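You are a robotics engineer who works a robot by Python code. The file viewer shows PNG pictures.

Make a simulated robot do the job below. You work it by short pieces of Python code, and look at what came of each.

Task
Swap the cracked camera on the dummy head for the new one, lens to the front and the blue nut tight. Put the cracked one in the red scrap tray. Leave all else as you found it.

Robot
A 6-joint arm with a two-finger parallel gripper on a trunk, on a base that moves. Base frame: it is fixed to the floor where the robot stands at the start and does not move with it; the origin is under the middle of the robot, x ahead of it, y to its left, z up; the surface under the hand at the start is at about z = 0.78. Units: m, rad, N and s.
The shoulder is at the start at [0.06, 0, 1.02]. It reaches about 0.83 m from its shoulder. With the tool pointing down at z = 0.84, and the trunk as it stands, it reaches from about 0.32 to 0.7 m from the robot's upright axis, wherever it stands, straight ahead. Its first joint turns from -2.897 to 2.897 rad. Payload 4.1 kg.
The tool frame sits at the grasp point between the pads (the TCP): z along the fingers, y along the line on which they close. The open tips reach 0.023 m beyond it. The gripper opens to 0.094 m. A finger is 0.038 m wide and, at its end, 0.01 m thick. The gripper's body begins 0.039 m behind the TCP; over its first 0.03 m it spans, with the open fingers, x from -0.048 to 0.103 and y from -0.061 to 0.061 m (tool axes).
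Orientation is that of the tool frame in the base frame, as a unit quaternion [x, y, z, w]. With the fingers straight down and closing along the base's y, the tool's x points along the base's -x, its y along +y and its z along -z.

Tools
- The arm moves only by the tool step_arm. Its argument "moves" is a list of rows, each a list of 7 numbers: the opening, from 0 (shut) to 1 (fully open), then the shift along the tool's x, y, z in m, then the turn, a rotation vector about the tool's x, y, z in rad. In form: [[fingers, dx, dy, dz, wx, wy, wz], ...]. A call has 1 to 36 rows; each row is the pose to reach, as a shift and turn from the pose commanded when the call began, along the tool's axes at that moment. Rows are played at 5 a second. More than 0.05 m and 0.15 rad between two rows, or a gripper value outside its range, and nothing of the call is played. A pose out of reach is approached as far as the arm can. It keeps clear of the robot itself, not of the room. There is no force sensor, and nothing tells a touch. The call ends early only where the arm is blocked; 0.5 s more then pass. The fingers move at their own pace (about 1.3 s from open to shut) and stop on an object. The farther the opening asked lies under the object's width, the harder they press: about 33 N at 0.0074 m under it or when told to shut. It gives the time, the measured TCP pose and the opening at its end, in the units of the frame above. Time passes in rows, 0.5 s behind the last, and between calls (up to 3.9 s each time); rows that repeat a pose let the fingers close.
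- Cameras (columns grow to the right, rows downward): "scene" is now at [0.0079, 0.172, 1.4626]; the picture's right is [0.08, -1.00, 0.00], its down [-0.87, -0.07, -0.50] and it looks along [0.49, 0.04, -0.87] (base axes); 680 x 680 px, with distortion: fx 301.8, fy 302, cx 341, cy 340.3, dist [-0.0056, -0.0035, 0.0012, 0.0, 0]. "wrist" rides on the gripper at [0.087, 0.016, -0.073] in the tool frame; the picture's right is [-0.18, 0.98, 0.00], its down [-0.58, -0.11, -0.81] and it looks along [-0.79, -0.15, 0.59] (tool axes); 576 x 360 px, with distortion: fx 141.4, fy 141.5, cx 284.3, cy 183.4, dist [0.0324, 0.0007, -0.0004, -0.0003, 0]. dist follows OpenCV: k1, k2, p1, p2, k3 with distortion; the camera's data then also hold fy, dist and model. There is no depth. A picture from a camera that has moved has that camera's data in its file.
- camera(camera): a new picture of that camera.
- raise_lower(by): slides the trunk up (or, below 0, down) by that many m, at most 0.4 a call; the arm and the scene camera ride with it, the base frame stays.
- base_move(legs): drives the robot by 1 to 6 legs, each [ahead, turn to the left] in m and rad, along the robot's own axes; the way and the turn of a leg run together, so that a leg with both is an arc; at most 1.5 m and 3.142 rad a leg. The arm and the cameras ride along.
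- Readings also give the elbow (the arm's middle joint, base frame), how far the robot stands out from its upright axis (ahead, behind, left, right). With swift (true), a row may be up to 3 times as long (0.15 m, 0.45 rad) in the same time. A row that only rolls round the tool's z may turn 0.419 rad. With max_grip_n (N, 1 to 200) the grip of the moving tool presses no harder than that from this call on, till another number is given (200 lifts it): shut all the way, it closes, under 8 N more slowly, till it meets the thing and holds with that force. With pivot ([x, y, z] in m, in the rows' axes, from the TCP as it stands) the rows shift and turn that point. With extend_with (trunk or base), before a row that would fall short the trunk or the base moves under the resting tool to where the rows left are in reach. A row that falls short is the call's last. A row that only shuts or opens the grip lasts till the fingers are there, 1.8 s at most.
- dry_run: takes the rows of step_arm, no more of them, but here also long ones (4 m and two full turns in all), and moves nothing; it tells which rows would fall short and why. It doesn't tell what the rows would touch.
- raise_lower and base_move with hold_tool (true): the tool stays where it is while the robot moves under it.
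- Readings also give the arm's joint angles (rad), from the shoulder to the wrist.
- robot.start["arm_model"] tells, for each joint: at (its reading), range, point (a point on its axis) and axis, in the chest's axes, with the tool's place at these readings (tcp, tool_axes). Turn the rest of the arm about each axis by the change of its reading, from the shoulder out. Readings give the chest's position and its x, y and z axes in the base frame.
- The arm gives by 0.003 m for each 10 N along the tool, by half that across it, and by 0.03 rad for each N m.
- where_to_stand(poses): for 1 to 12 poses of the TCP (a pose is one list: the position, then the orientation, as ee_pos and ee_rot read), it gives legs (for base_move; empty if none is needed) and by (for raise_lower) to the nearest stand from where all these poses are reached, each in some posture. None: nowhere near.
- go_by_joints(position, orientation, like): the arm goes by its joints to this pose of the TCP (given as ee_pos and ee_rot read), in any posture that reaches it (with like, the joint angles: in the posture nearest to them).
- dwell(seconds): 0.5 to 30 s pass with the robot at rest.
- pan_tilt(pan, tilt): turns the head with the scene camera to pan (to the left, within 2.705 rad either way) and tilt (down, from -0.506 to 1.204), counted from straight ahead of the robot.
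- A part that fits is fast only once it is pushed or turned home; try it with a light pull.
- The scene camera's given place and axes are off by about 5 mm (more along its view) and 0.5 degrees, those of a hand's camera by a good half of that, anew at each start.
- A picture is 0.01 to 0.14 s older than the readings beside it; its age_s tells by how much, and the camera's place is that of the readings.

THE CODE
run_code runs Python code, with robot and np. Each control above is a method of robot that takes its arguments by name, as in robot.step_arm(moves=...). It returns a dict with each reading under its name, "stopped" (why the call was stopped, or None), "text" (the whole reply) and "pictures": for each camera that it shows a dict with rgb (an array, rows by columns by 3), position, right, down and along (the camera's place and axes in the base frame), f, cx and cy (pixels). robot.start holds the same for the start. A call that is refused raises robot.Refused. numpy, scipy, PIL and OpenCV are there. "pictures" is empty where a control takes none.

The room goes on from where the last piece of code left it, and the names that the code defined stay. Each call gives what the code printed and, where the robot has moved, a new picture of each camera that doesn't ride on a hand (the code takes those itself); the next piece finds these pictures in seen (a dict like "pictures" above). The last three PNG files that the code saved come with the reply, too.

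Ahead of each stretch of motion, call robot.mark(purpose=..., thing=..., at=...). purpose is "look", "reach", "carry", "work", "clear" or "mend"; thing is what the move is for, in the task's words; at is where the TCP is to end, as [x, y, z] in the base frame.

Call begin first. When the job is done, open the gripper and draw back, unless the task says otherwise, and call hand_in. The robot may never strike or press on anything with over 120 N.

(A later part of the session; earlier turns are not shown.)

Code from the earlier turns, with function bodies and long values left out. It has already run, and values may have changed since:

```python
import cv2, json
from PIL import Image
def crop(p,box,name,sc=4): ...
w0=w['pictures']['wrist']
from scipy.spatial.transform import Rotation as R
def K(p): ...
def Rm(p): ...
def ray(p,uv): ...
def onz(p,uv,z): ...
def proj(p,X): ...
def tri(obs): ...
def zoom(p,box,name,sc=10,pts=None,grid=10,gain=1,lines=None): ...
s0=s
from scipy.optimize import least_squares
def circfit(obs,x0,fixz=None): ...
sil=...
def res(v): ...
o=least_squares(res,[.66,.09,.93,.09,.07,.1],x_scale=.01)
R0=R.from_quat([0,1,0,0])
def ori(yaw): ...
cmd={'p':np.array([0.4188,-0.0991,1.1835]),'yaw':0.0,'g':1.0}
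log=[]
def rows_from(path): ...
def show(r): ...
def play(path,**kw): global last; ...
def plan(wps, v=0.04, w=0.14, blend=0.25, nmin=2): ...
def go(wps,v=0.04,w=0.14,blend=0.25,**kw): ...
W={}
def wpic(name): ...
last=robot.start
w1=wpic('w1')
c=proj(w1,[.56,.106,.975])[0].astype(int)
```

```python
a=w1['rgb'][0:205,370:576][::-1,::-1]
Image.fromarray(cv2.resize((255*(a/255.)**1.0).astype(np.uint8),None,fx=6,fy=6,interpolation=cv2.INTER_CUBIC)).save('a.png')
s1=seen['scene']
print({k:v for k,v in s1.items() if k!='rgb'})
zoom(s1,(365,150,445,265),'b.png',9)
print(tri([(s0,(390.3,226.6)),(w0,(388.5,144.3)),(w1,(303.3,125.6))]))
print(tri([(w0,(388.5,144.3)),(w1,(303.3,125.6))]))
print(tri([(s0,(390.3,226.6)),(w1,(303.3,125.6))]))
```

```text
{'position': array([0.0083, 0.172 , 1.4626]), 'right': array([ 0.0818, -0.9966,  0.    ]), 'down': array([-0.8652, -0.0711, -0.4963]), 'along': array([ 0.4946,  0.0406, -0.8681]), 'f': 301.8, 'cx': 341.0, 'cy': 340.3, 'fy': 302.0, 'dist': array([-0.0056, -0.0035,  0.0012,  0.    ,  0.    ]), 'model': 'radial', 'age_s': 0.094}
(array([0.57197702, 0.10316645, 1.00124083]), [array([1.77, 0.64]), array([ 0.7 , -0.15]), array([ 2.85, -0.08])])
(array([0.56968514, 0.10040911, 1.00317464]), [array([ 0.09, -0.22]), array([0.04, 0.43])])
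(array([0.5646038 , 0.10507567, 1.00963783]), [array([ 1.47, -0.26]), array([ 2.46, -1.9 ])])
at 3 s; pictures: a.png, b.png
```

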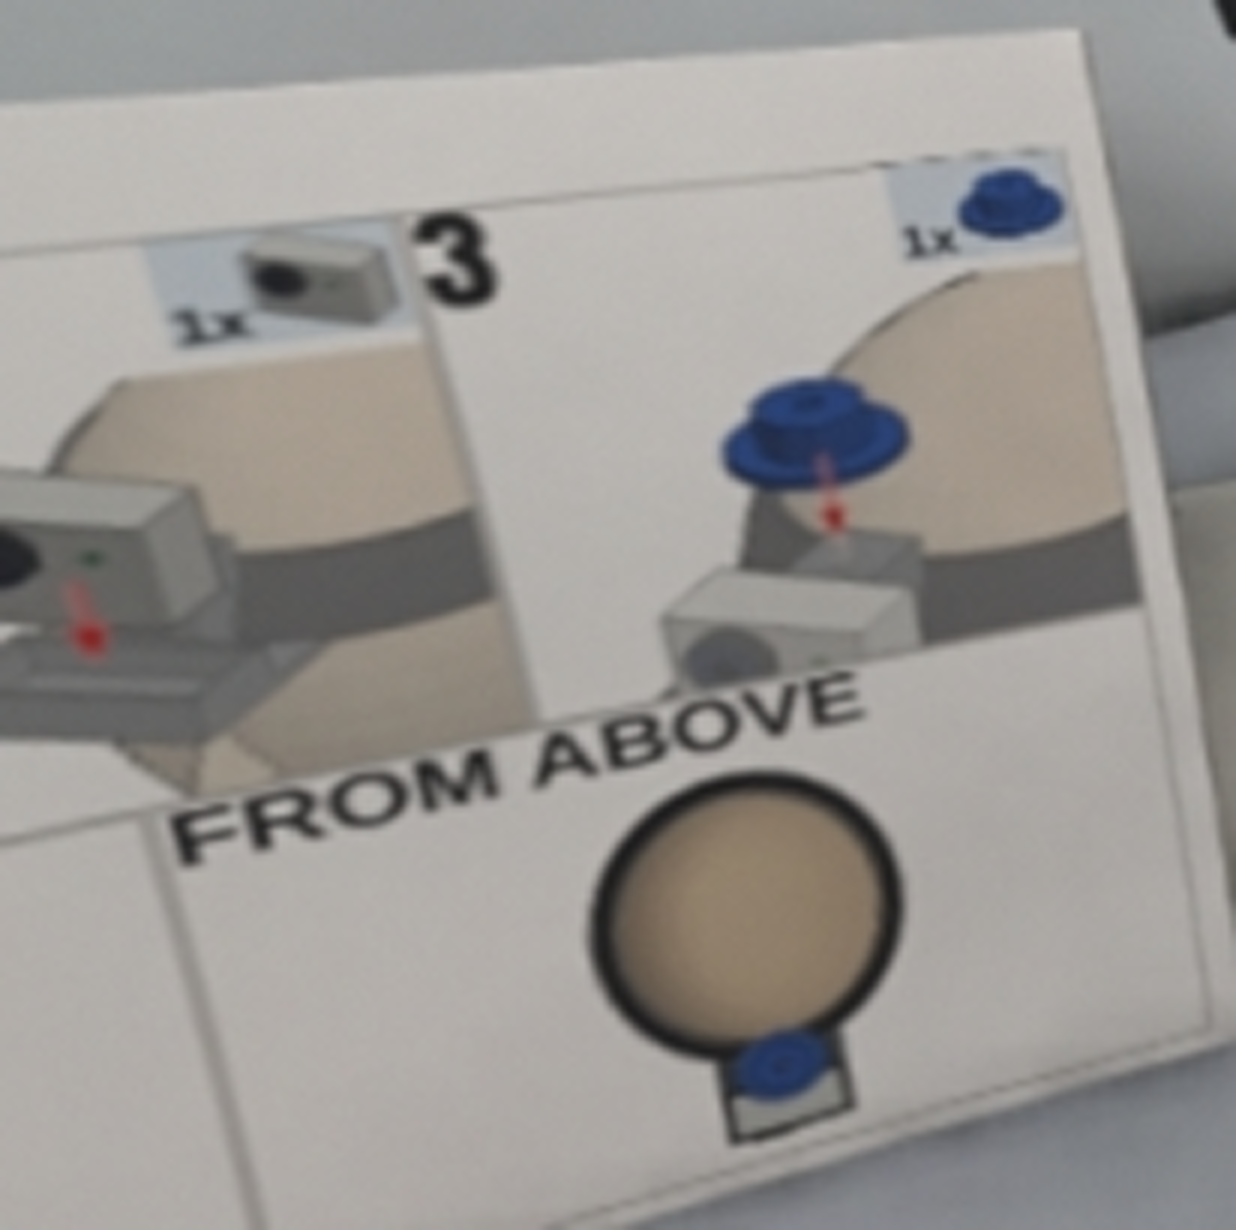

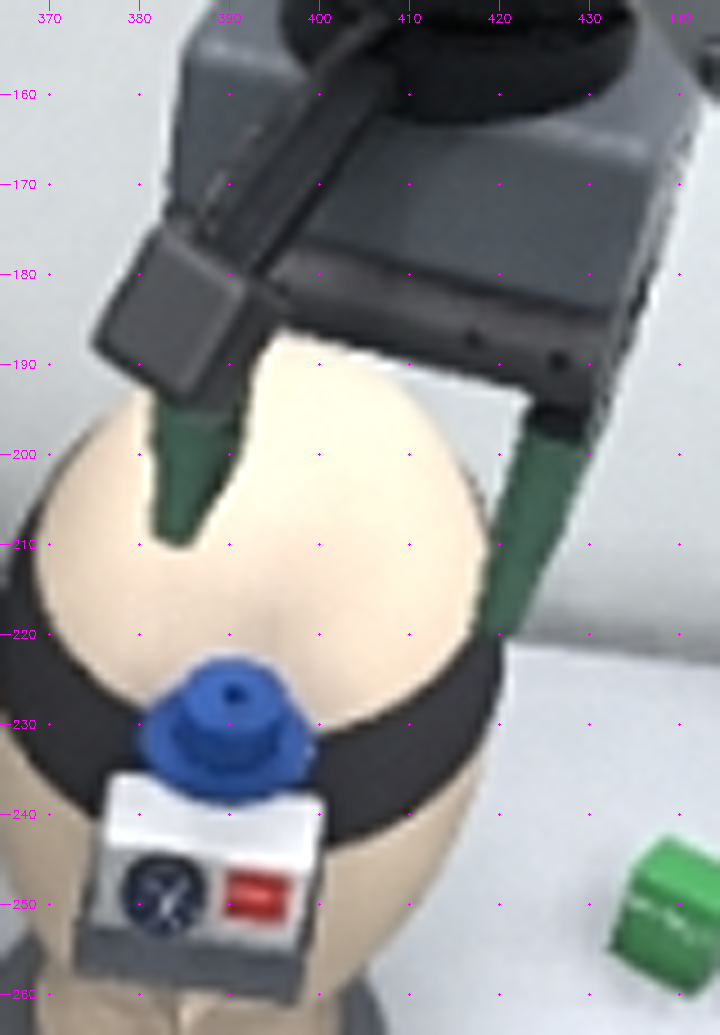

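```python
go([((0.570,0.101,1.058),-1.7,0.55)])
w2=wpic('w2'); crop(w2,(0,0,576,360),'a.png',2)
c=proj(w2,[.565,.103,.985])[0].astype(int); zoom(w2,(c[0]-65,max(0,c[1]-60),c[0]+65,c[1]+60),'b.png',8,gain=1.3)
```

```text
t 5.8 stopped None pos [0.5689, 0.101, 1.0582] d(mm) [-1.1  0.   0.2] yaw -1.7 roterr [-0.004  0.002 -0.001] gap 0.052 q [-0.197, 0.508, 0.0, 1.288, -0.002, 1.349, 1.899] chest [-0.0008, 0.0006, 1.0197]
w2 cam in tool [ 0.0871  0.0177 -0.0731] [-0.7911 -0.15    0.593 ] [-0.1849  0.9827  0.0019]
at 6 s; pictures: scene, a.png, b.png
```

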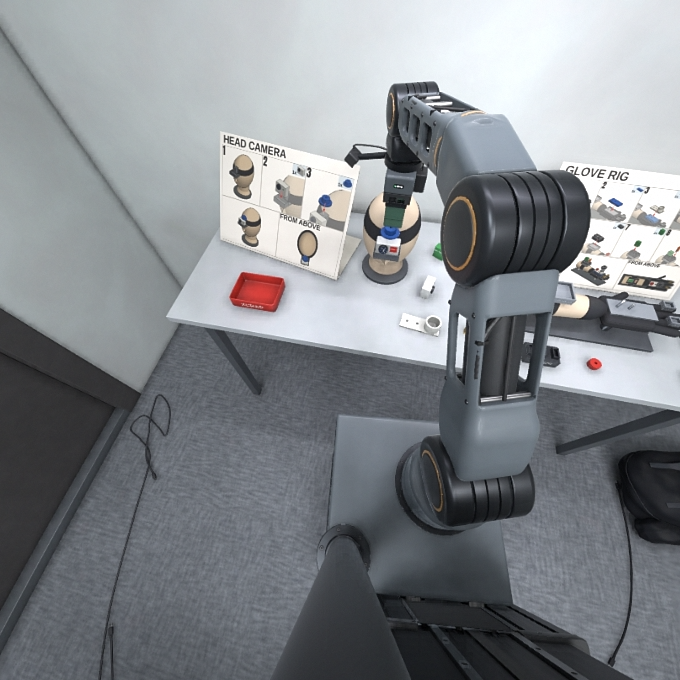

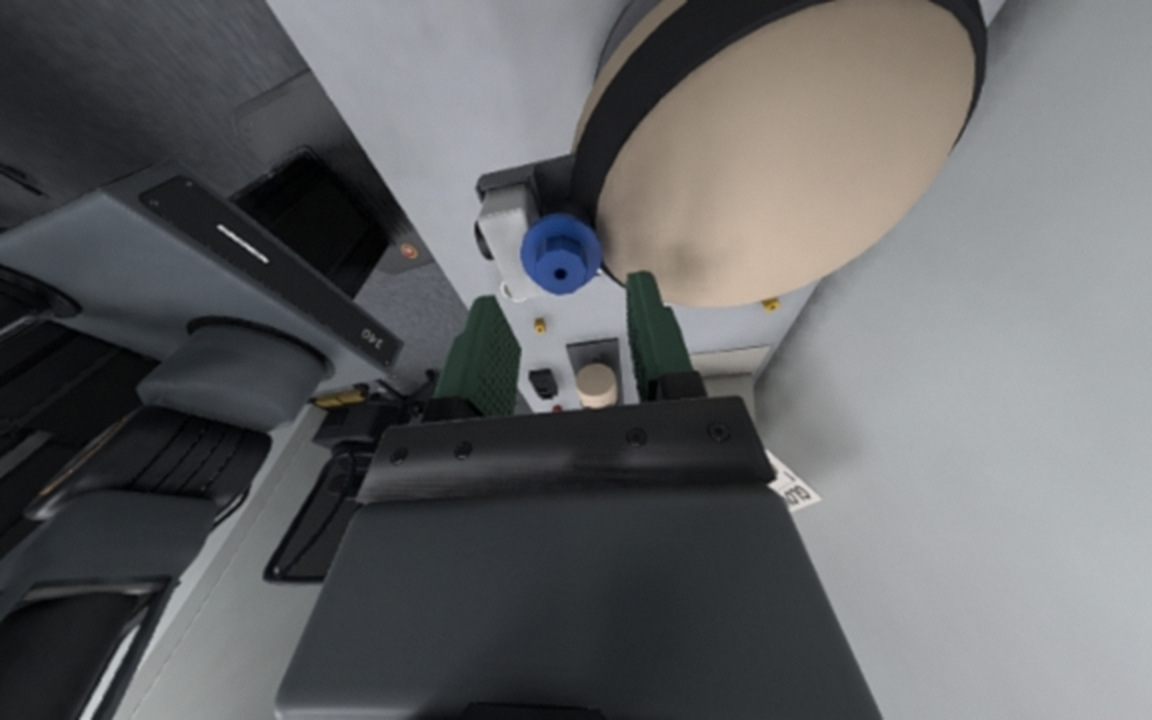

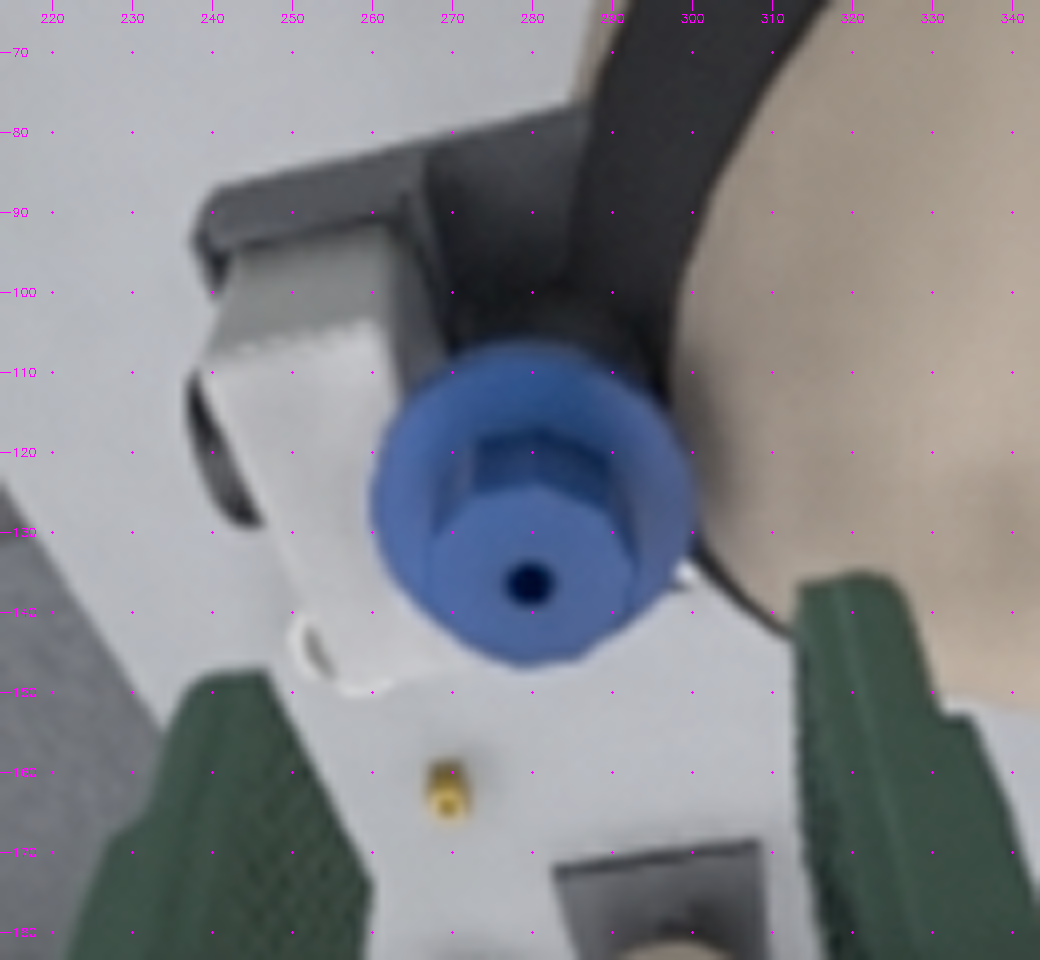

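```python
def enh(p,box,name,sc=20,ch=None,lo=None,hi=None,**kw):
    x0,y0,x1,y1=box; q=dict(p); a=p['rgb'].astype(float)
    if ch is not None: a=np.repeat((a@np.array(ch))[...,None],3,2)
    sub=a[y0:y1,x0:x1]; lo=np.percentile(sub,2) if lo is None else lo; hi=np.percentile(sub,98) if hi is None else hi
    q['rgb']=(np.clip((a-lo)/(hi-lo),0,1)*255).astype(np.uint8); zoom(q,box,name,sc,**kw)
enh(w2,(256,102,304,152),'a.png',20,ch=(.4,.4,.2),lo=45,hi=125)
enh(w1,(280,94,326,142),'b.png',20,ch=(.2,.3,.5),lo=45,hi=115)
zoom(w1,(150,0,285,130),'c.png',8)
```

```text
at 6 s; pictures: a.png, b.png, c.png
```

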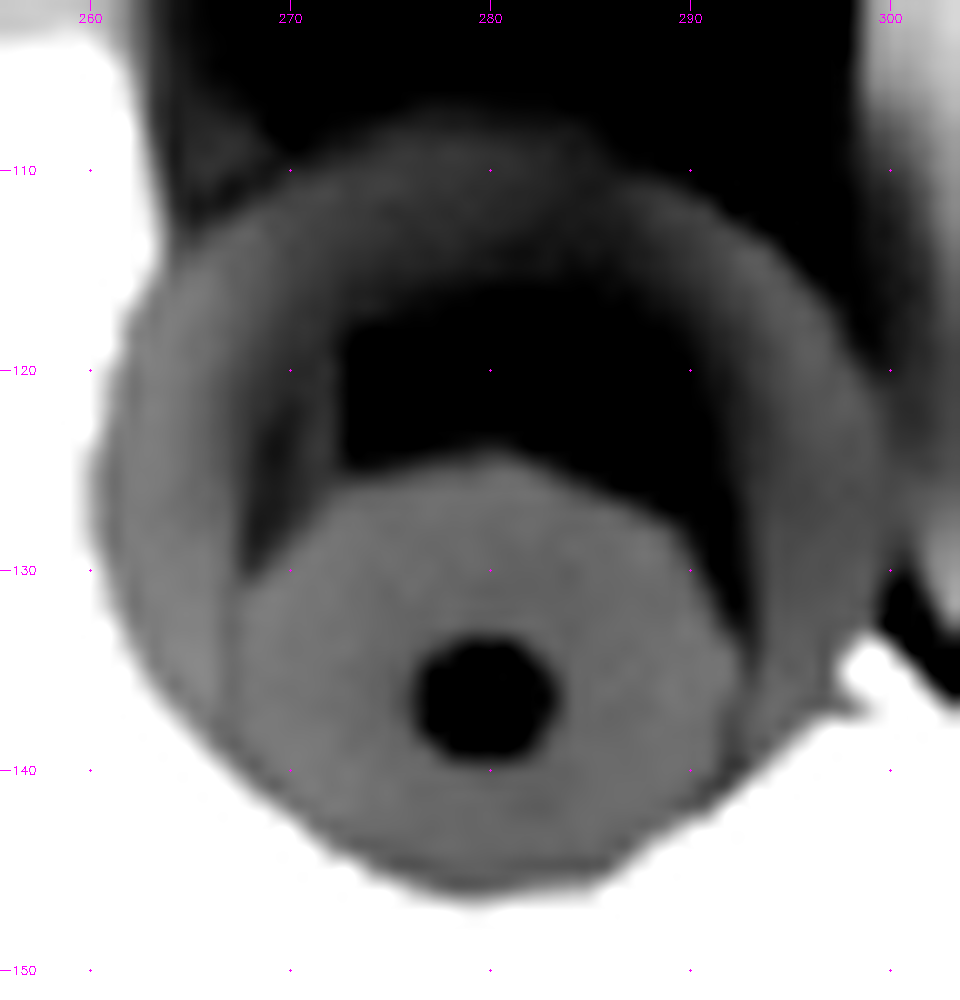

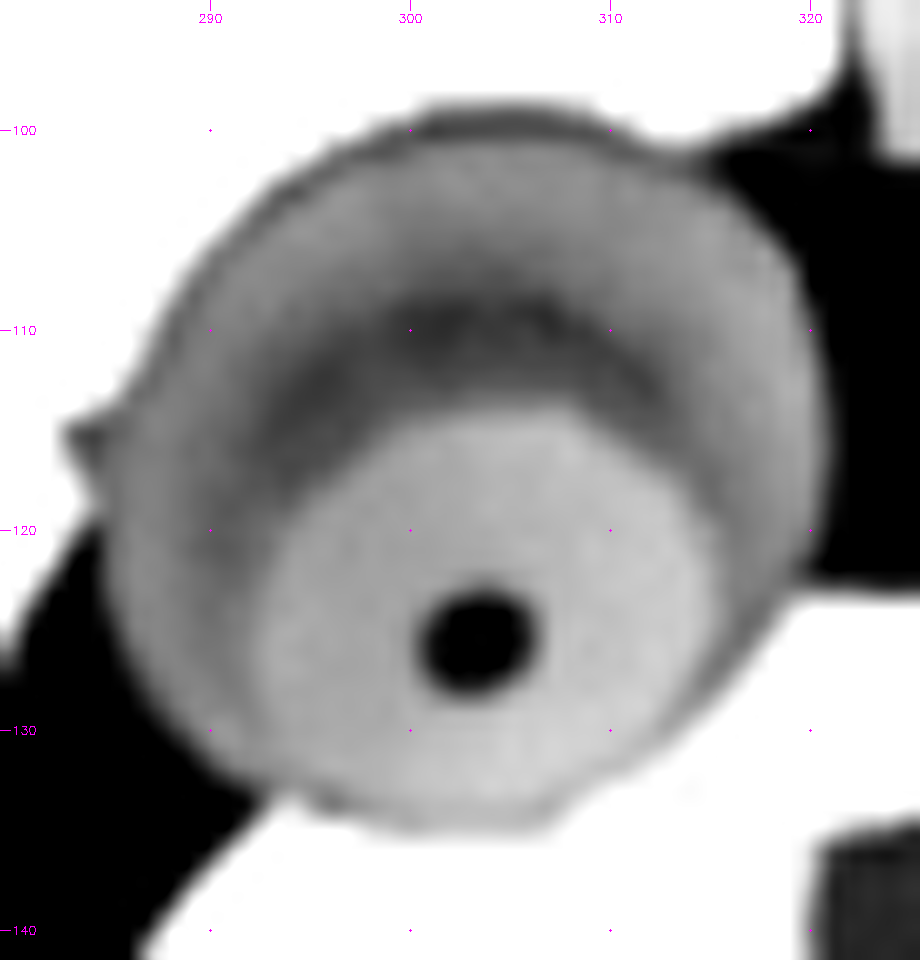

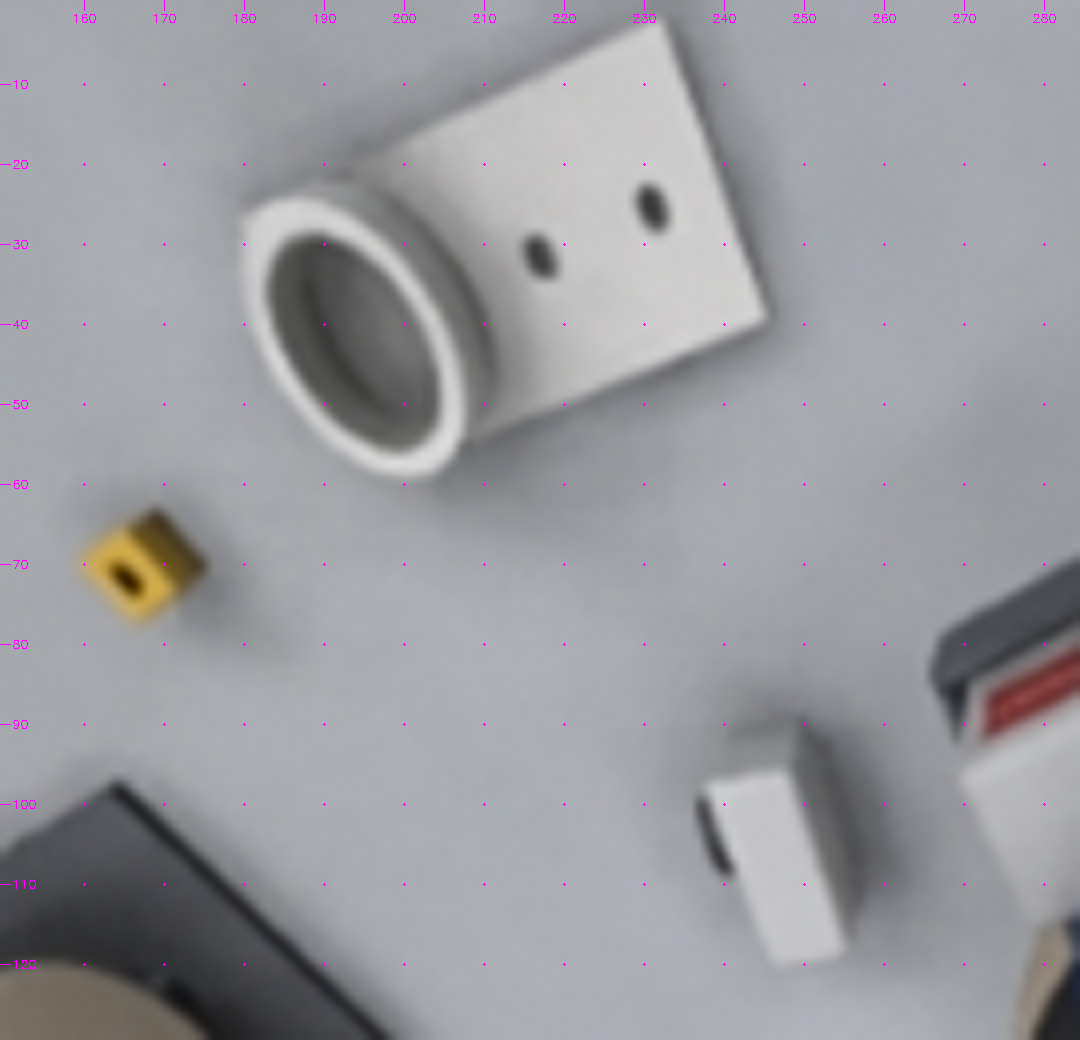

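```python
for n,p in W.items():
    Rt=ori(p['cmd']['yaw']); print(n,Rt.inv().apply(p['position']-p['cmd']['p']).round(4),Rt.inv().apply(p['along']).round(4),Rt.inv().apply(p['right']).round(4))
def blob(p,uv,r=3,ch=(1/3,1/3,1/3)):
    a=p['rgb'].astype(float)@np.array(ch); u,v=uv
    for _ in range(4):
        yy,xx=np.mgrid[int(v-r-2):int(v+r+3),int(u-r-2):int(u+r+3)]; d=np.hypot(xx-u,yy-v); sub=a[yy,xx]
        bg=np.percentile(sub[(d>r-.7)&(d<r+.7)],30); wgt=np.clip(bg-sub-.15*(bg-sub[d<r].min()),0,None)*(d<r)
        u,v=(wgt*xx).sum()/wgt.sum(),(wgt*yy).sum()/wgt.sum()
    return (round(u,2),round(v,2))
B=(0,0,1);Rr=(1,0,0)
OBS={
'nut':{'s0':blob(s0,(390.3,226.6),2.5,B),'w0':blob(w0,(388.5,144.3),2.8,B),'w1':blob(w1,(303.3,125.6),5,B),'w2':blob(w2,(279.7,136.4),5,B)},
'y1':{'s0':blob(s0,(469.2,327.8),2,Rr),'w0':blob(w0,(274.1,67.7),2.5,Rr),'w1':blob(w1,(165.3,71.8),3,Rr),'w2':(269.5,164.3)},
'h1':{'s0':blob(s0,(406.7,320.4),2.5),'w0':blob(w0,(336.6,61.2),3),'w1':blob(w1,(231,25.5),4.5)},
'h2':{'s0':blob(s0,(416.8,322.8),2.5),'w0':blob(w0,(325.8,60.3),3),'w1':blob(w1,(217,31.6),4.5)},
'plateC1':{'w0':(346.3,50.4),'w1':(232.3,1.4)},
'plateC2':{'w0':(339.3,72.2),'w1':(245.6,39.2)},
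'cardBR':{'s0':(336.5,279),'w0':(400.8,98.3),'w1':(369,32.5)},
}
print(OBS)
zoom(w2,(255,140,405,215),'a.png',8)
zoom(w1,(350,15,470,205),'b.png',6)
zoom(w1,(0,55,215,200),'c.png',6)
```

```text
w0 [ 0.0887  0.0146 -0.0735] [-0.7916 -0.1492  0.5925] [-1.848e-01  9.828e-01  5.000e-04]
w1 [ 0.0884  0.0149 -0.0712] [-0.7909 -0.1487  0.5935] [-0.1855  0.9826 -0.0012]
w2 [ 0.0873  0.0168 -0.0729] [-0.7935 -0.1514  0.5894] [-0.1859  0.9825  0.0022]
{'nut': {'s0': (np.float64(390.53), np.float64(226.68)), 'w0': (np.float64(388.63), np.float64(144.31)), 'w1': (np.float64(303.34), np.float64(125.59)), 'w2': (np.float64(279.81), np.float64(136.57))}, 'y1': {'s0': (np.float64(469.09), np.float64(327.69)), 'w0': (np.float64(274.22), np.float64(67.79)), 'w1': (np.float64(165.44), np.float64(72.0)), 'w2': (269.5, 164.3)}, 'h1': {'s0': (np.float64(406.58), np.float64(320.38)), 'w0': (np.float64(336.72), np.float64(61.32)), 'w1': (np.float64(231.06), np.float64(25.5))}, 'h2': {'s0': (np.float64(416.83), np.float64(322.98)), 'w0': (np.float64(325.88), np.float64(60.36)), 'w1': (np.float64(216.93), np.float64(31.69))}, 'plateC1': {'w0': (346.3, 50.4), 'w1': (232.3, 1.4)}, 'plateC2': {'w0': (339.3, 72.2), 'w1': (245.6, 39.2)}, 'cardBR': {'s0': (336.5, 279), 'w0': (400.8, 98.3), 'w1': (369, 32.5)}}
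at 6 s; pictures: a.png, b.png, c.png
```

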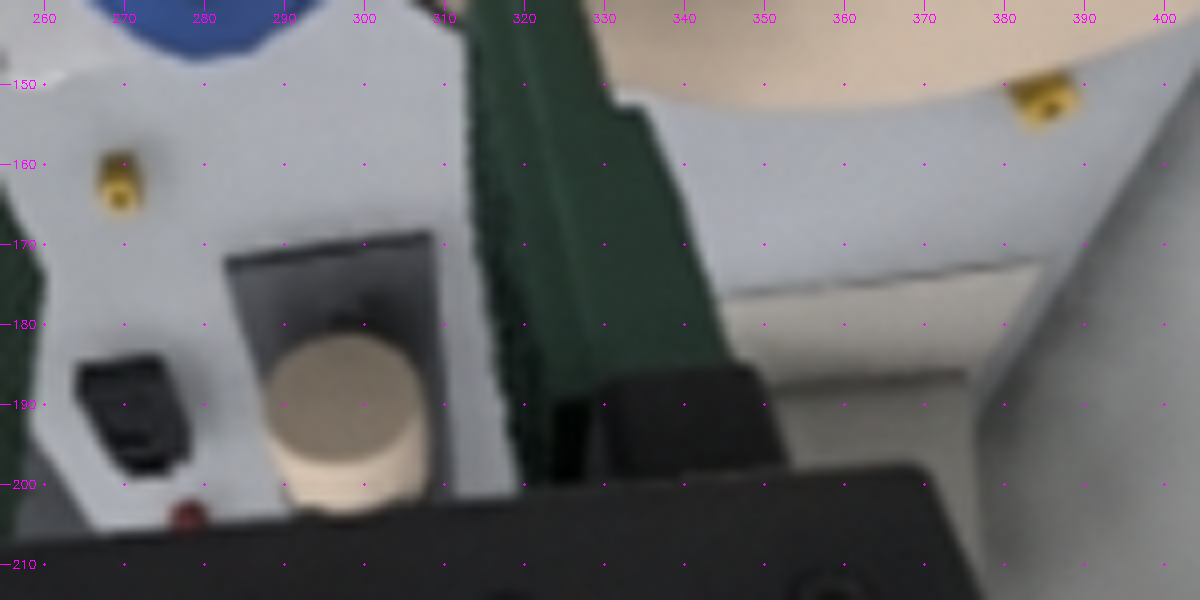

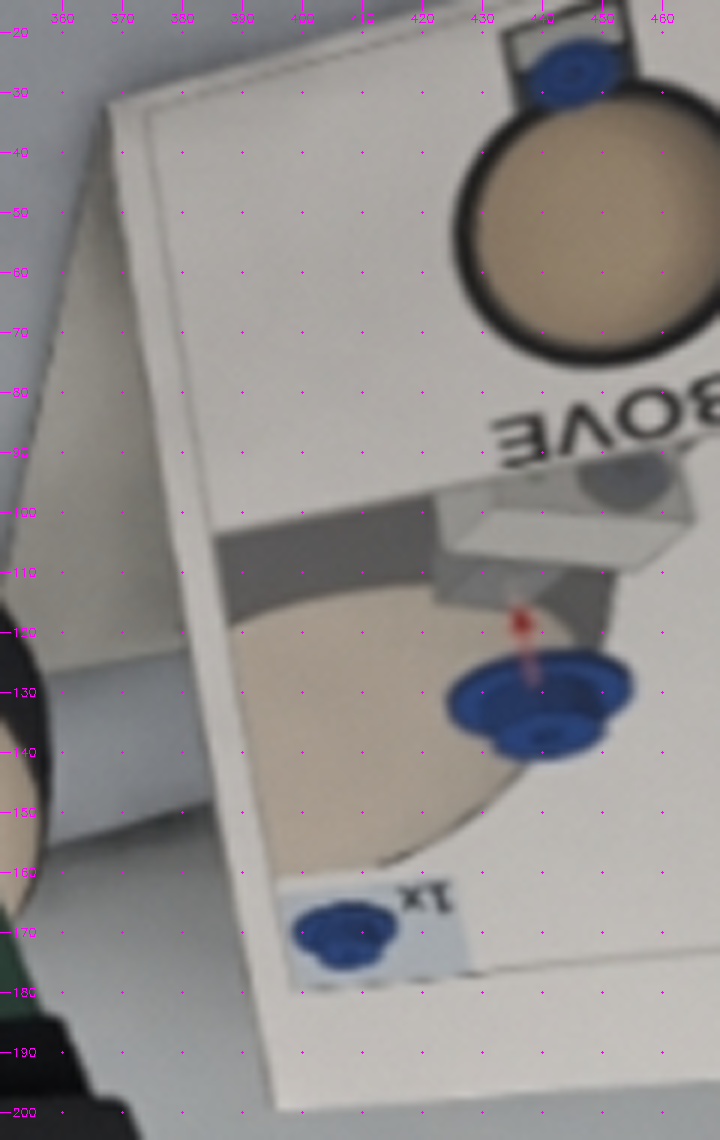

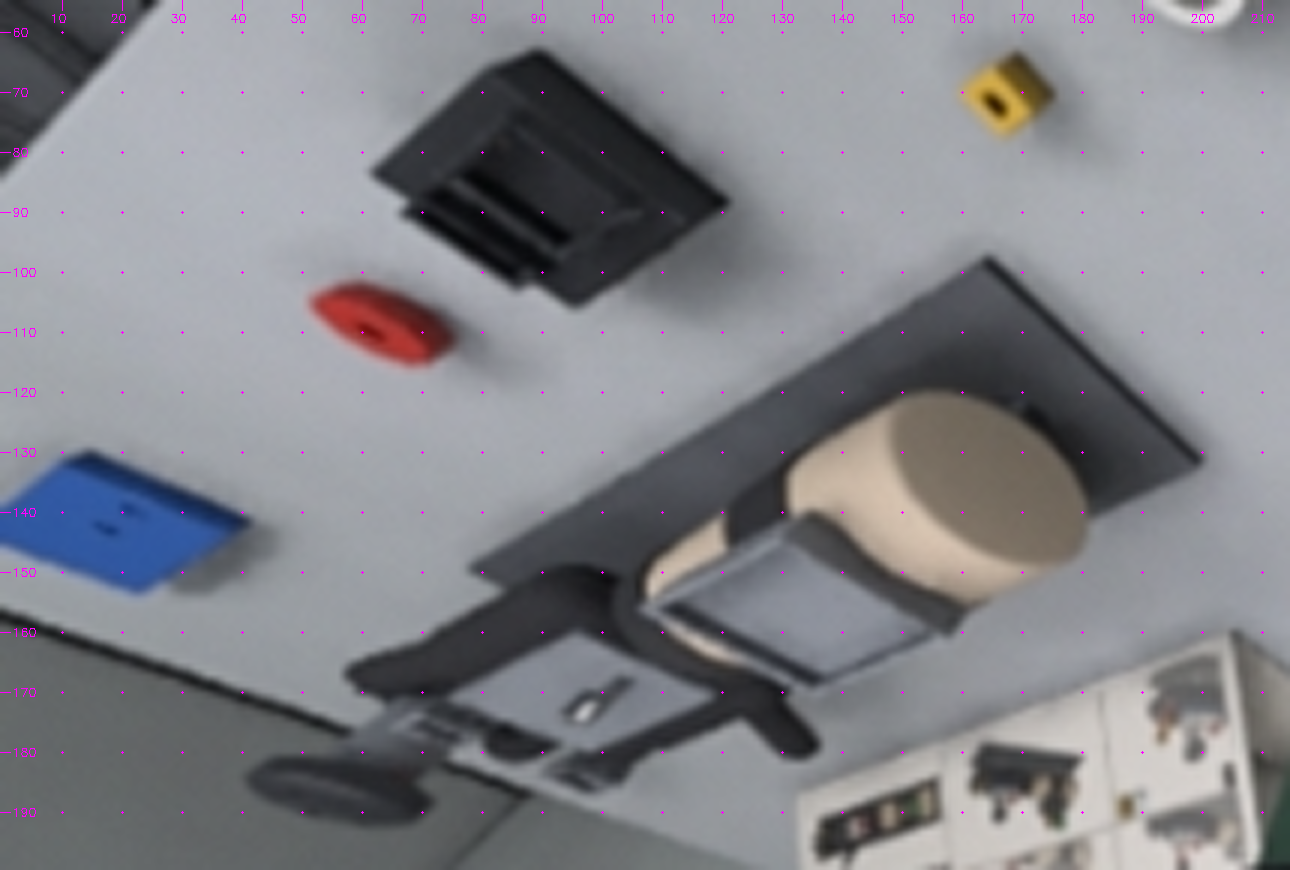

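```python
OBS['y2']={'s0':(475.3,234.8),'w0':(278.3,164.6),'w2':(386.2,152.3)}
OBS['cardBR']['w1']=(367.8,31.6)
OBS['cardTR']={'s0':(359.7,165.3),'w0':(401.3,196.6),'w1':(395.5,199.7)}
OBS['rig1']={'w1':(164.3,97.6),'w2':(282.6,171.9)}
OBS['rig2']={'w1':(200.3,131.3),'w2':(308.4,168.6)}
V={'s0':s0}; 
HEp=np.array([0.087,0.016,-0.073])
def nominal_HE():
    Ms=[R.from_matrix(R.from_quat(p['ee'][1]).as_matrix().T@Rm(p)) for p in W.values()]
    return R.concatenate(Ms).mean()
HER=nominal_HE()
def toolpose(p):
    # mean of what the camera data, the reading and the command say
    Rc=R.from_matrix(Rm(p))*HER.inv(); pc=p['position']-Rc.apply(HEp)
    Rt=R.concatenate([Rc,R.from_quat(p['ee'][1])]).mean()
    return (pc+p['ee'][0]+p['cmd']['p']*p.get('free',1))/(2+p.get('free',1)),Rt
def mk(p,pos,Rc):
    q=dict(p); M=Rc.as_matrix(); q.update(position=pos,right=M[:,0],down=M[:,1],along=M[:,2]); return q
def BA(verbose=True):
    global CAL,PT,HE
    wn=[n for n in W if any(n in o for o in OBS.values())]; sn=list(V); pn=list(OBS)
    allv={**W,**V}; tp={n:toolpose(W[n]) for n in wn}
    X0=np.array([tri([(allv[n],uv) for n,uv in OBS[k].items()])[0] for k in pn])
    def build(x):
        C={}
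        for i,n in enumerate(wn):
            d=x[12+6*i:18+6*i]; pt=tp[n][0]+d[:3]; Rt=R.from_rotvec(d[3:])*tp[n][1]
            C[n]=mk(W[n],pt+Rt.apply(HEp+x[:3]),Rt*R.from_rotvec(x[3:6])*HER); C[n]['tool']=(pt,Rt)
        for n in sn: C[n]=mk(V[n],V[n]['position']+x[6:9],R.from_rotvec(x[9:12])*R.from_matrix(Rm(V[n])))
        return C,x[12+6*len(wn):].reshape(-1,3)
    def res(x):
        C,X=build(x); r=[x[:3]/.003,x[3:6]/.005,x[6:9]/.006,x[9:12]/.009,(x[12:12+6*len(wn)].reshape(-1,6)/[.0006,.0006,.0006,.0015,.0015,.0015]).ravel()]
        for n in C:
            ks=[i for i,k in enumerate(pn) if n in OBS[k]]
            if ks: r.append(((proj(C[n],X[ks])-np.array([OBS[pn[i]][n] for i in ks]))/np.array([SIG.get(pn[i],.45) for i in ks])[:,None]).ravel())
        return np.concatenate(r)
    x0=np.r_[np.zeros(12+6*len(wn)),X0.ravel()]
    o=least_squares(res,x0,x_scale=.001,loss='soft_l1',f_scale=2); CAL,X=build(o.x); PT=dict(zip(pn,X)); HE=(HEp+o.x[:3],R.from_rotvec(o.x[3:6])*HER)
    cov=np.sqrt(np.diag(np.linalg.inv(o.jac.T@o.jac)))
    if verbose:
        print('HE',(o.x[:6]*1000).round(1),'+-',(cov[:6]*1000).round(1),'scene',(o.x[6:12]*1000).round(1),'cost',o.cost)
        for i,k in enumerate(pn): print(k,X[i].round(4),(cov[12+6*len(wn)+3*i:][:3]*1000).round(1),{n:tuple(float(t) for t in (proj(CAL[n],X[i])[0]-uv).round(1)) for n,uv in OBS[k].items()})
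        for n in wn: print(n,'tool-cmd',((CAL[n]['tool'][0]-W[n]['cmd']['p'])*1000).round(1))
    return o
SIG={'nut':.2,'h1':.2,'h2':.2,'y1':.25}
o=BA()
```

```text
HE [ 2.8  1.6  1.3 -3.5 -2.3 -2.8] +- [1.3 0.9 2.9 2.3 2.8 3.5] scene [-2.7 -2.6  5.8  7.   4.8 -5.8] cost 7.756928013751974
nut [0.5675 0.1041 1.0045] [0.8 0.7 3.2] {'s0': (-0.0, 0.0), 'w0': (0.0, 0.0), 'w1': (-0.0, 0.0), 'w2': (-0.0, -0.0)}
y1 [ 0.4461 -0.1278  0.7969] [1.4 1.2 3.8] {'s0': (0.0, 0.0), 'w0': (0.1, -0.1), 'w1': (-0.0, 0.0), 'w2': (0.2, 0.0)}
h1 [0.4677 0.0312 0.7817] [1.3 1.  3.7] {'s0': (0.0, -0.1), 'w0': (-0.1, -0.0), 'w1': (0.0, -0.1)}
h2 [0.4603 0.004  0.7826] [1.3 1.  3.7] {'s0': (0.1, 0.1), 'w0': (0.1, 0.0), 'w1': (0.0, 0.0)}
plateC1 [0.4517 0.052  0.7808] [1.4 1.2 4.3] {'w0': (-0.0, 0.0), 'w1': (0.0, -0.0)}
plateC2 [0.4923 0.0413 0.7813] [1.3 1.2 4.5] {'w0': (0.0, -0.1), 'w1': (-0.0, 0.0)}
cardBR [0.5971 0.234  0.7836] [1.9 1.8 4.8] {'s0': (-0.4, 0.1), 'w0': (0.4, 0.2), 'w1': (-0.3, 0.1)}
y2 [ 0.8057 -0.1969  0.7912] [2.5 2.5 4.8] {'s0': (-0.1, 0.3), 'w0': (-0.0, 0.8), 'w2': (-0.1, -0.0)}
cardTR [0.736  0.1823 1.0427] [3.1 1.4 3.5] {'s0': (0.2, -0.2), 'w0': (-0.1, -0.6), 'w1': (0.1, 0.1)}
rig1 [ 0.4686 -0.1973  0.7796] [1.7 5.6 7.2] {'w1': (0.0, -0.0), 'w2': (0.0, 0.0)}
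rig2 [ 0.565  -0.2032  0.7847] [1.6 5.7 7. ] {'w1': (-0.0, 0.0), 'w2': (-0.0, -0.0)}
w0 tool-cmd [-0.4 -0.3  0.3]
w1 tool-cmd [-0.8 -0.4 -1.1]
w2 tool-cmd [-0.  0.  0.]
at 6 s; pictures: none, as the robot has not moved
```

```python
def mosaic(items,name,sc=14,**kw):
    ims=[]
    for p,box in items:
        zoom(p,box,'_t.png',sc,**kw); ims.append(np.array(Image.open('_t.png')))
    h=len(ims)//2
    Image.fromarray(np.vstack([np.hstack(ims[:h]),np.hstack(ims[h:])])).save(name)
    import os; os.remove('_t.png')
mosaic([(w0,(205,143,240,178)),(w1,(220,140,255,175)),(w2,(228,138,263,173)),(w0,(330,122,365,157)),(w1,(311,125,346,160)),(w2,(304,126,339,161))],'a.png',13,gain=1.4)
```

```text
at 6 s; pictures: a.png
```

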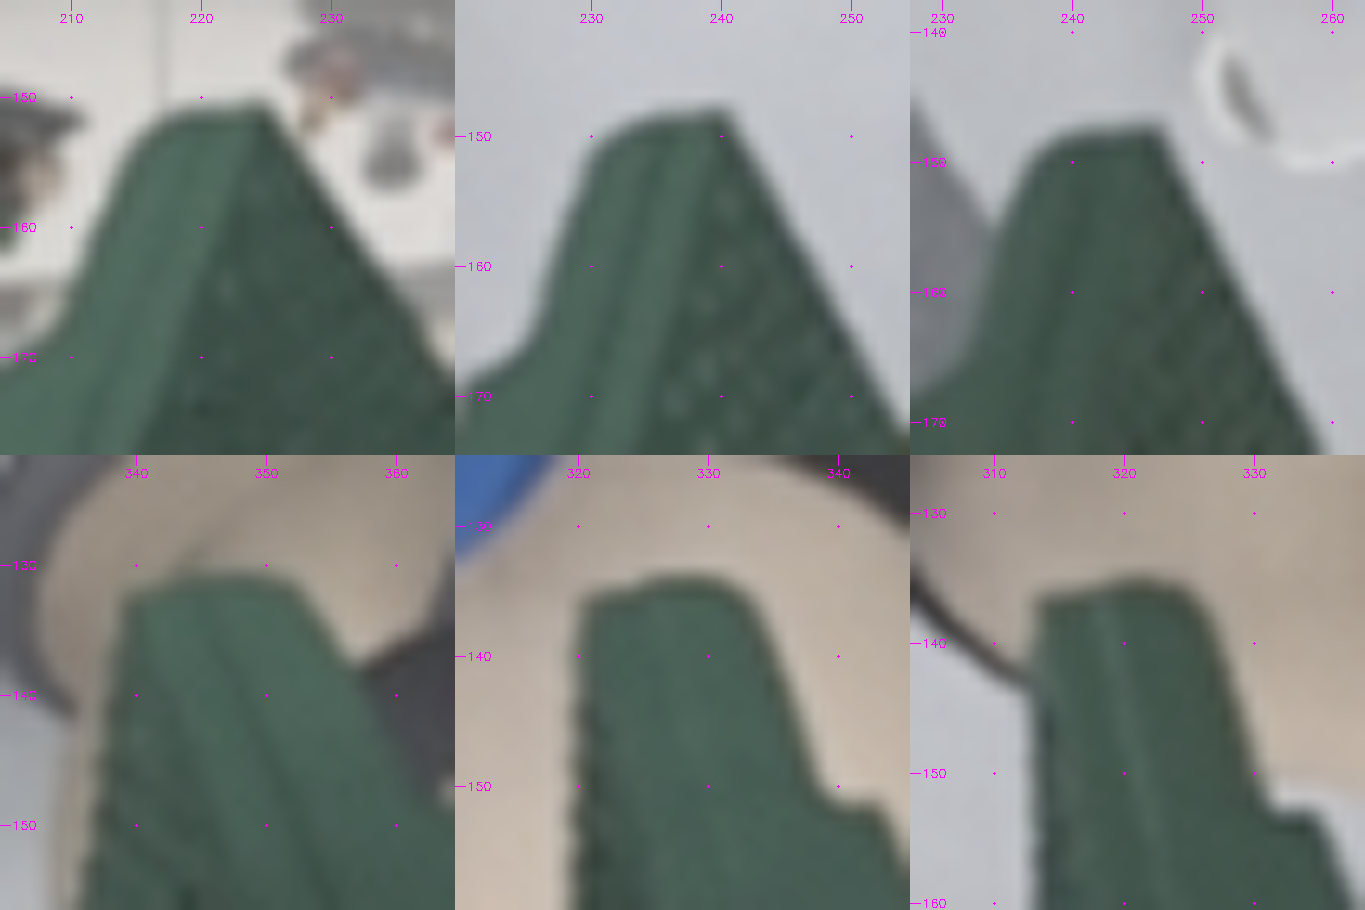

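```python
FT=[(-.0943/2,(225.2,150.3)),(-.0653/2,(240.6,147.8)),(-.052/2,(246.9,147.0)),(.0943/2,(338.9,132.3)),(.0653/2,(320.2,135.2)),(.052/2,(313.2,136.3))]
def toolcam(): return mk(w0,HE[0],HE[1])
tc=toolcam()
def res(v): return np.concatenate([proj(tc,[v[0],v[1]+y+np.sign(y)*v[3],v[2]])[0]-uv for y,uv in FT])
o=least_squares(res,[.015,0,.023,0],x_scale=.001);print(o.x.round(4),o.fun.round(2))
o=least_squares(lambda v:res([*v,0]),[.015,0,.023],x_scale=.001);print(o.x.round(4),o.fun.round(2))
# other corners of pad
def ony(p,uv,y):
    o,d=ray(p,uv); return o+d*(y-o[1])/d[1]
print(ony(tc,(260.3,174),-.026), ony(tc,(242,175),-.04715))
zoom(w0,(175,140,260,225),'a.png',12,gain=1.6)
c2=CAL['w2'];c1=CAL['w1']
vs=[onz(c2,uv,PT['nut'][2])-PT['nut'] for uv in [(267.3,131.5),(272,125.6),(280.6,124),(289.5,127.5),(292.8,135)]]+[onz(c1,uv,PT['nut'][2])-PT['nut'] for uv in [(294,119.3),(299.5,114.2),(307.8,113.4),(313.5,118),(315.3,124.5)]]
for v in vs: print(np.hypot(*v[:2]).round(4),np.degrees(np.arctan2(v[1],v[0])).round(1))
```

```text
[ 0.0128 -0.0013  0.0318  0.0035] [ 0.23 -0.22 -0.43  0.07  0.16 -0.17 -0.08 -0.    0.57  0.05 -0.45  0.25]
[0.0194 0.0003 0.0229] [-0.66 -0.09  0.05 -0.    1.3  -0.35  1.06 -0.19  0.    0.15 -1.75  0.46]
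[-0.0137753  -0.026       0.02079804] [-0.01578142 -0.04715     0.02435554]
0.0136 136.7
0.0141 102.5
0.0138 67.4
0.014 28.4
0.0134 -10.2
0.0135 -154.8
0.0144 172.2
0.0144 136.3
0.0136 100.4
0.0137 64.6
at 6 s; pictures: a.png
```

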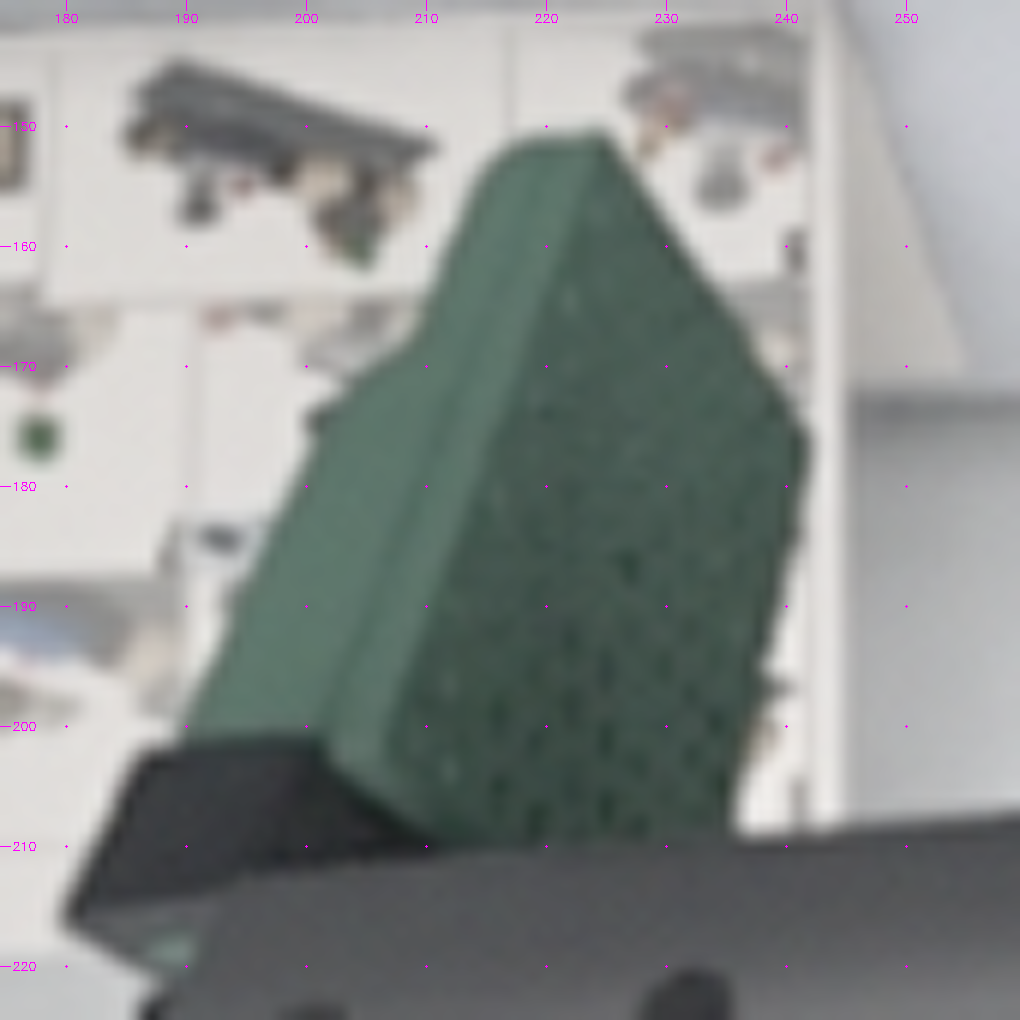

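```python
import inspect
_BA_prior_z=(-.0005,.001)
def BA(verbose=True):
    global CAL,PT,HE
    wn=[n for n in W if any(n in o for o in OBS.values())]; sn=list(V); pn=list(OBS)
    allv={**W,**V}; tp={n:toolpose(W[n]) for n in wn}
    X0=np.array([tri([(allv[n],uv) for n,uv in OBS[k].items()])[0] for k in pn])
    def build(x):
        C={}
        for i,n in enumerate(wn):
            d=x[12+6*i:18+6*i]; pt=tp[n][0]+d[:3]; Rt=R.from_rotvec(d[3:])*tp[n][1]
            C[n]=mk(W[n],pt+Rt.apply(HEp+x[:3]),Rt*R.from_rotvec(x[3:6])*HER); C[n]['tool']=(pt,Rt)
        for n in sn: C[n]=mk(V[n],V[n]['position']+x[6:9],R.from_rotvec(x[9:12])*R.from_matrix(Rm(V[n])))
        return C,x[12+6*len(wn):].reshape(-1,3)
    def res(x):
        C,X=build(x); r=[x[:2]/.003,[(x[2]+.0005)/.0005],x[3:6]/.005,x[6:9]/.006,x[9:12]/.009,(x[12:12+6*len(wn)].reshape(-1,6)/[.0006,.0006,.0006,.0015,.0015,.0015]).ravel()]
        for n in C:
            ks=[i for i,k in enumerate(pn) if n in OBS[k]]
            if ks: r.append(((proj(C[n],X[ks])-np.array([OBS[pn[i]][n] for i in ks]))/np.array([SIG.get(pn[i],.45) for i in ks])[:,None]).ravel())
        return np.concatenate(r)
    x0=np.r_[np.zeros(12+6*len(wn)),X0.ravel()]
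    o=least_squares(res,x0,x_scale=.001,loss='soft_l1',f_scale=2); CAL,X=build(o.x); PT=dict(zip(pn,X)); HE=(HEp+o.x[:3],R.from_rotvec(o.x[3:6])*HER)
    cov=np.sqrt(np.diag(np.linalg.inv(o.jac.T@o.jac)))
    print('HE',(o.x[:6]*1000).round(1),'+-',(cov[:6]*1000).round(1),'scene',(o.x[6:12]*1000).round(1),'cost',round(o.cost,1))
    for i,k in enumerate(pn):
        if verbose is True or k in verbose: print(k,X[i].round(4),(cov[12+6*len(wn)+3*i:][:3]*1000).round(1),{n:tuple(float(t) for t in (proj(CAL[n],X[i])[0]-uv).round(1)) for n,uv in OBS[k].items()})
    print('tool-cmd',{n:((CAL[n]['tool'][0]-W[n]['cmd']['p'])*1000).round(1).tolist() for n in wn})
    return o
o=BA(['nut','h1']); c0,c1,c2,cs=CAL['w0'],CAL['w1'],CAL['w2'],CAL['s0']; N=PT['nut'].copy()
def zat(p,uv,xy):
    o,d=ray(p,uv); t=((np.array(xy[:2])-o[:2])@d[:2])/(d[:2]@d[:2]); return (o+t*d)
print('knob bottom',zat(c2,(272.3,118.6),onz(c2,(272,125.6),N[2])),zat(c2,(280.6,116.8),onz(c2,(280.6,124),N[2])))
print('flange',circfit([(c2,[(260,126),(262,117),(298,119),(300.3,127),(263,135),(296,137.3),(280,107.5)]),(c1,[(284.6,121),(288,130),(321,115),(319,122),(319,106),(304.5,100.7)])],[.568,.104,.02,.99]))
sil=[(cs,[(395,187.2),(385,189.5),(378,195),(405,189.5),(412,196),(416.5,204),(362.6,232),(364,242),(368,251),(416,239),(411,249),(404,257)]),(c0,[(393.3,152),(392,160),(388,169),(384,174),(333.7,150),(335,142)]),(c2,[(340,153),(358,154),(380,150.5),(400,145),(440,118),(465,91)]),(c1,[(290,176),(300,185),(317,191)])]
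def hres(v):
    c=v[:3];ax=v[3:6];Rz=R.from_euler('z',-0.13).as_matrix();r=[]
    for p,pts in sil:
        for uv in pts:
            o,d=ray(p,uv);o=(Rz.T@(o-c))/ax;d=(Rz.T@d)/ax;d/=np.linalg.norm(d)
            r.append((np.linalg.norm(np.cross(o,d))-1)*80)
    return r
o=least_squares(hres,[.66,.09,.93,.09,.07,.1],x_scale=.01);print(o.x.round(4),np.round(o.fun,1)); HD=o.x
for z in (.98,.99,1.0,1.01): print(z,'forehead x',HD[0]-HD[3]*np.sqrt(max(0,1-((z-HD[2])/HD[5])**2)))
print('band top',[onz(c2,(297.5,115),z).round(4) for z in (.975,.98,.985)],[onz(c1,(320,122.8),z).round(4) for z in (.975,.98,.985)])
for n,ob in [('FL',[(c1,(316.4,72.4)),(c2,(238.8,108.8)),(c0,(408.3,122.2))]),('BL',[(c1,(321.7,98.3)),(c2,(261,103.8)),(c0,(401.5,133.5))]),('FR',[(c1,(269.4,95.8)),(c0,(380.7,123.7)),(cs,(399.2,246.2))]),('BR',[(c1,(279.2,115.7)),(c0,(375.3,135.3)),(cs,(400.5,238))]),('shelf FL bot',[(c1,(314.3,52.5)),(c2,(240.3,86.8)),(c0,(401,109.7))]),('shelf FL top',[(c1,(316.6,58.5)),(c2,(237.3,93.3)),(c0,(405.5,113.5))]),('shelf FR bot',[(c1,(267,78.8)),(c0,(372.5,111.8))])]:
    X,e=tri(ob);print(n,X.round(4),e)
```

```text
HE [ 2.7  1.6 -0.5 -3.5 -2.4 -2.8] +- [1.3 0.9 0.5 2.3 2.8 3.5] scene [-2.7 -2.6  7.3  6.9  4.6 -5.9] cost 7.9
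nut [0.5675 0.104  1.0063] [0.8 0.7 1.3] {'s0': (-0.0, 0.0), 'w0': (0.0, 0.0), 'w1': (-0.0, 0.0), 'w2': (-0.0, -0.0)}
h1 [0.4677 0.0312 0.7836] [1.3 1.  2.2] {'s0': (0.0, -0.1), 'w0': (-0.1, -0.0), 'w1': (0.0, -0.1)}
tool-cmd {'w0': [-0.4, -0.3, 0.3], 'w1': [-0.8, -0.4, -1.1], 'w2': [-0.0, 0.0, 0.0]}
knob bottom [0.56417544 0.11791383 0.99416836] [0.57263427 0.11686179 0.99372228]
flange (array([0.56771071, 0.10412245, 0.02166715, 0.99227039]), array([-0.03,  0.33, -0.43,  0.04, -0.38, -0.51,  0.21,  0.18,  0.9 ,
        0.24, -0.55,  0.98, -0.97]))
[0.6634 0.0921 0.9239 0.0867 0.0726 0.1003] [-0.4 -0.1 -1.3  0.1 -0.5 -0.6  0.7  0.4 -1.1 -0.7 -0.5 -0.6  0.4  0.2
  0.1 -0.3  0.1  1.6  0.9  0.3 -0.3  0.7  0.1  1.1 -0.3 -0.2  0.1]
0.98 forehead x 0.5915226547043501
0.99 forehead x 0.5981823082997311
1.0 forehead x 0.6069109363334796
1.01 forehead x 0.6189093750651863
band top [array([0.5877, 0.1032, 0.975 ]), array([0.5881, 0.1059, 0.98  ]), array([0.5885, 0.1087, 0.985 ])] [array([0.5945, 0.1196, 0.975 ]), array([0.5912, 0.1199, 0.98  ]), array([0.588 , 0.1202, 0.985 ])]
FL [0.5344 0.134  0.9871] [array([-0.43, -0.18]), array([-0.13, -0.36]), array([-0.01,  0.2 ])]
BL [0.5583 0.1318 0.9891] [array([ 0.12, -0.58]), array([0.43, 0.31]), array([0.04, 0.08])]
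FR [0.5279 0.0826 0.9863] [array([-0.34, -0.1 ]), array([-0.03,  0.45]), array([-0.15,  0.3 ])]
BR [0.5522 0.0798 0.9883] [array([-0.39,  0.97]), array([ 0.16, -0.11]), array([-0.31,  0.26])]
shelf FL bot [0.5312 0.1385 0.9447] [array([-0.52,  0.03]), array([ 0.34, -0.2 ]), array([ 0.35, -0.07])]
shelf FL top [0.5313 0.1388 0.9621] [array([-0.46, -1.24]), array([ 0.49, -0.16]), array([0.06, 0.38])]
shelf FR bot [0.5236 0.0797 0.945 ] [array([-0.02, -0.19]), array([-0.05,  0.09])]
at 6 s; pictures: none, as the robot has not moved
```

```python
robot.mark(purpose='reach',thing='blue nut',at=[0.5675,0.104,1.0185])
go([((0.5675,0.104,1.042),-2.642,0.42),((0.5675,0.104,1.0185),-2.642,0.42)],v=0.012,blend=0.15)
w3=wpic('w3'); crop(w3,(0,0,576,360),'a.png',2)
def calcam(p):
    pt,Rt=toolpose(p); q=mk(p,pt+Rt.apply(HE[0]),Rt*HE[1]); q['tool']=(pt,Rt); return q
c3=calcam(w3); print(proj(c3,N))
zoom(w3,(235,115,335,205),'b.png',10,gain=1.3,pts=proj(c3,N))
```

```text
t 8.2 stopped None pos [0.5663, 0.104, 1.017] d(mm) [-1.2  0.  -1.5] yaw -2.642 roterr [-0.002  0.001 -0.   ] gap 0.039 q [-0.204, 0.524, 0.0, 1.386, -0.002, 1.232, 2.848] chest [-0.0007, 0.0006, 1.0197]
w3 cam in tool [ 0.0889  0.017  -0.0725] [-0.7907 -0.1475  0.5941] [-0.1843  0.9828 -0.0012]
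[[282.75261463 167.4147214 ]]
at 8 s; pictures: scene, a.png, b.png
```

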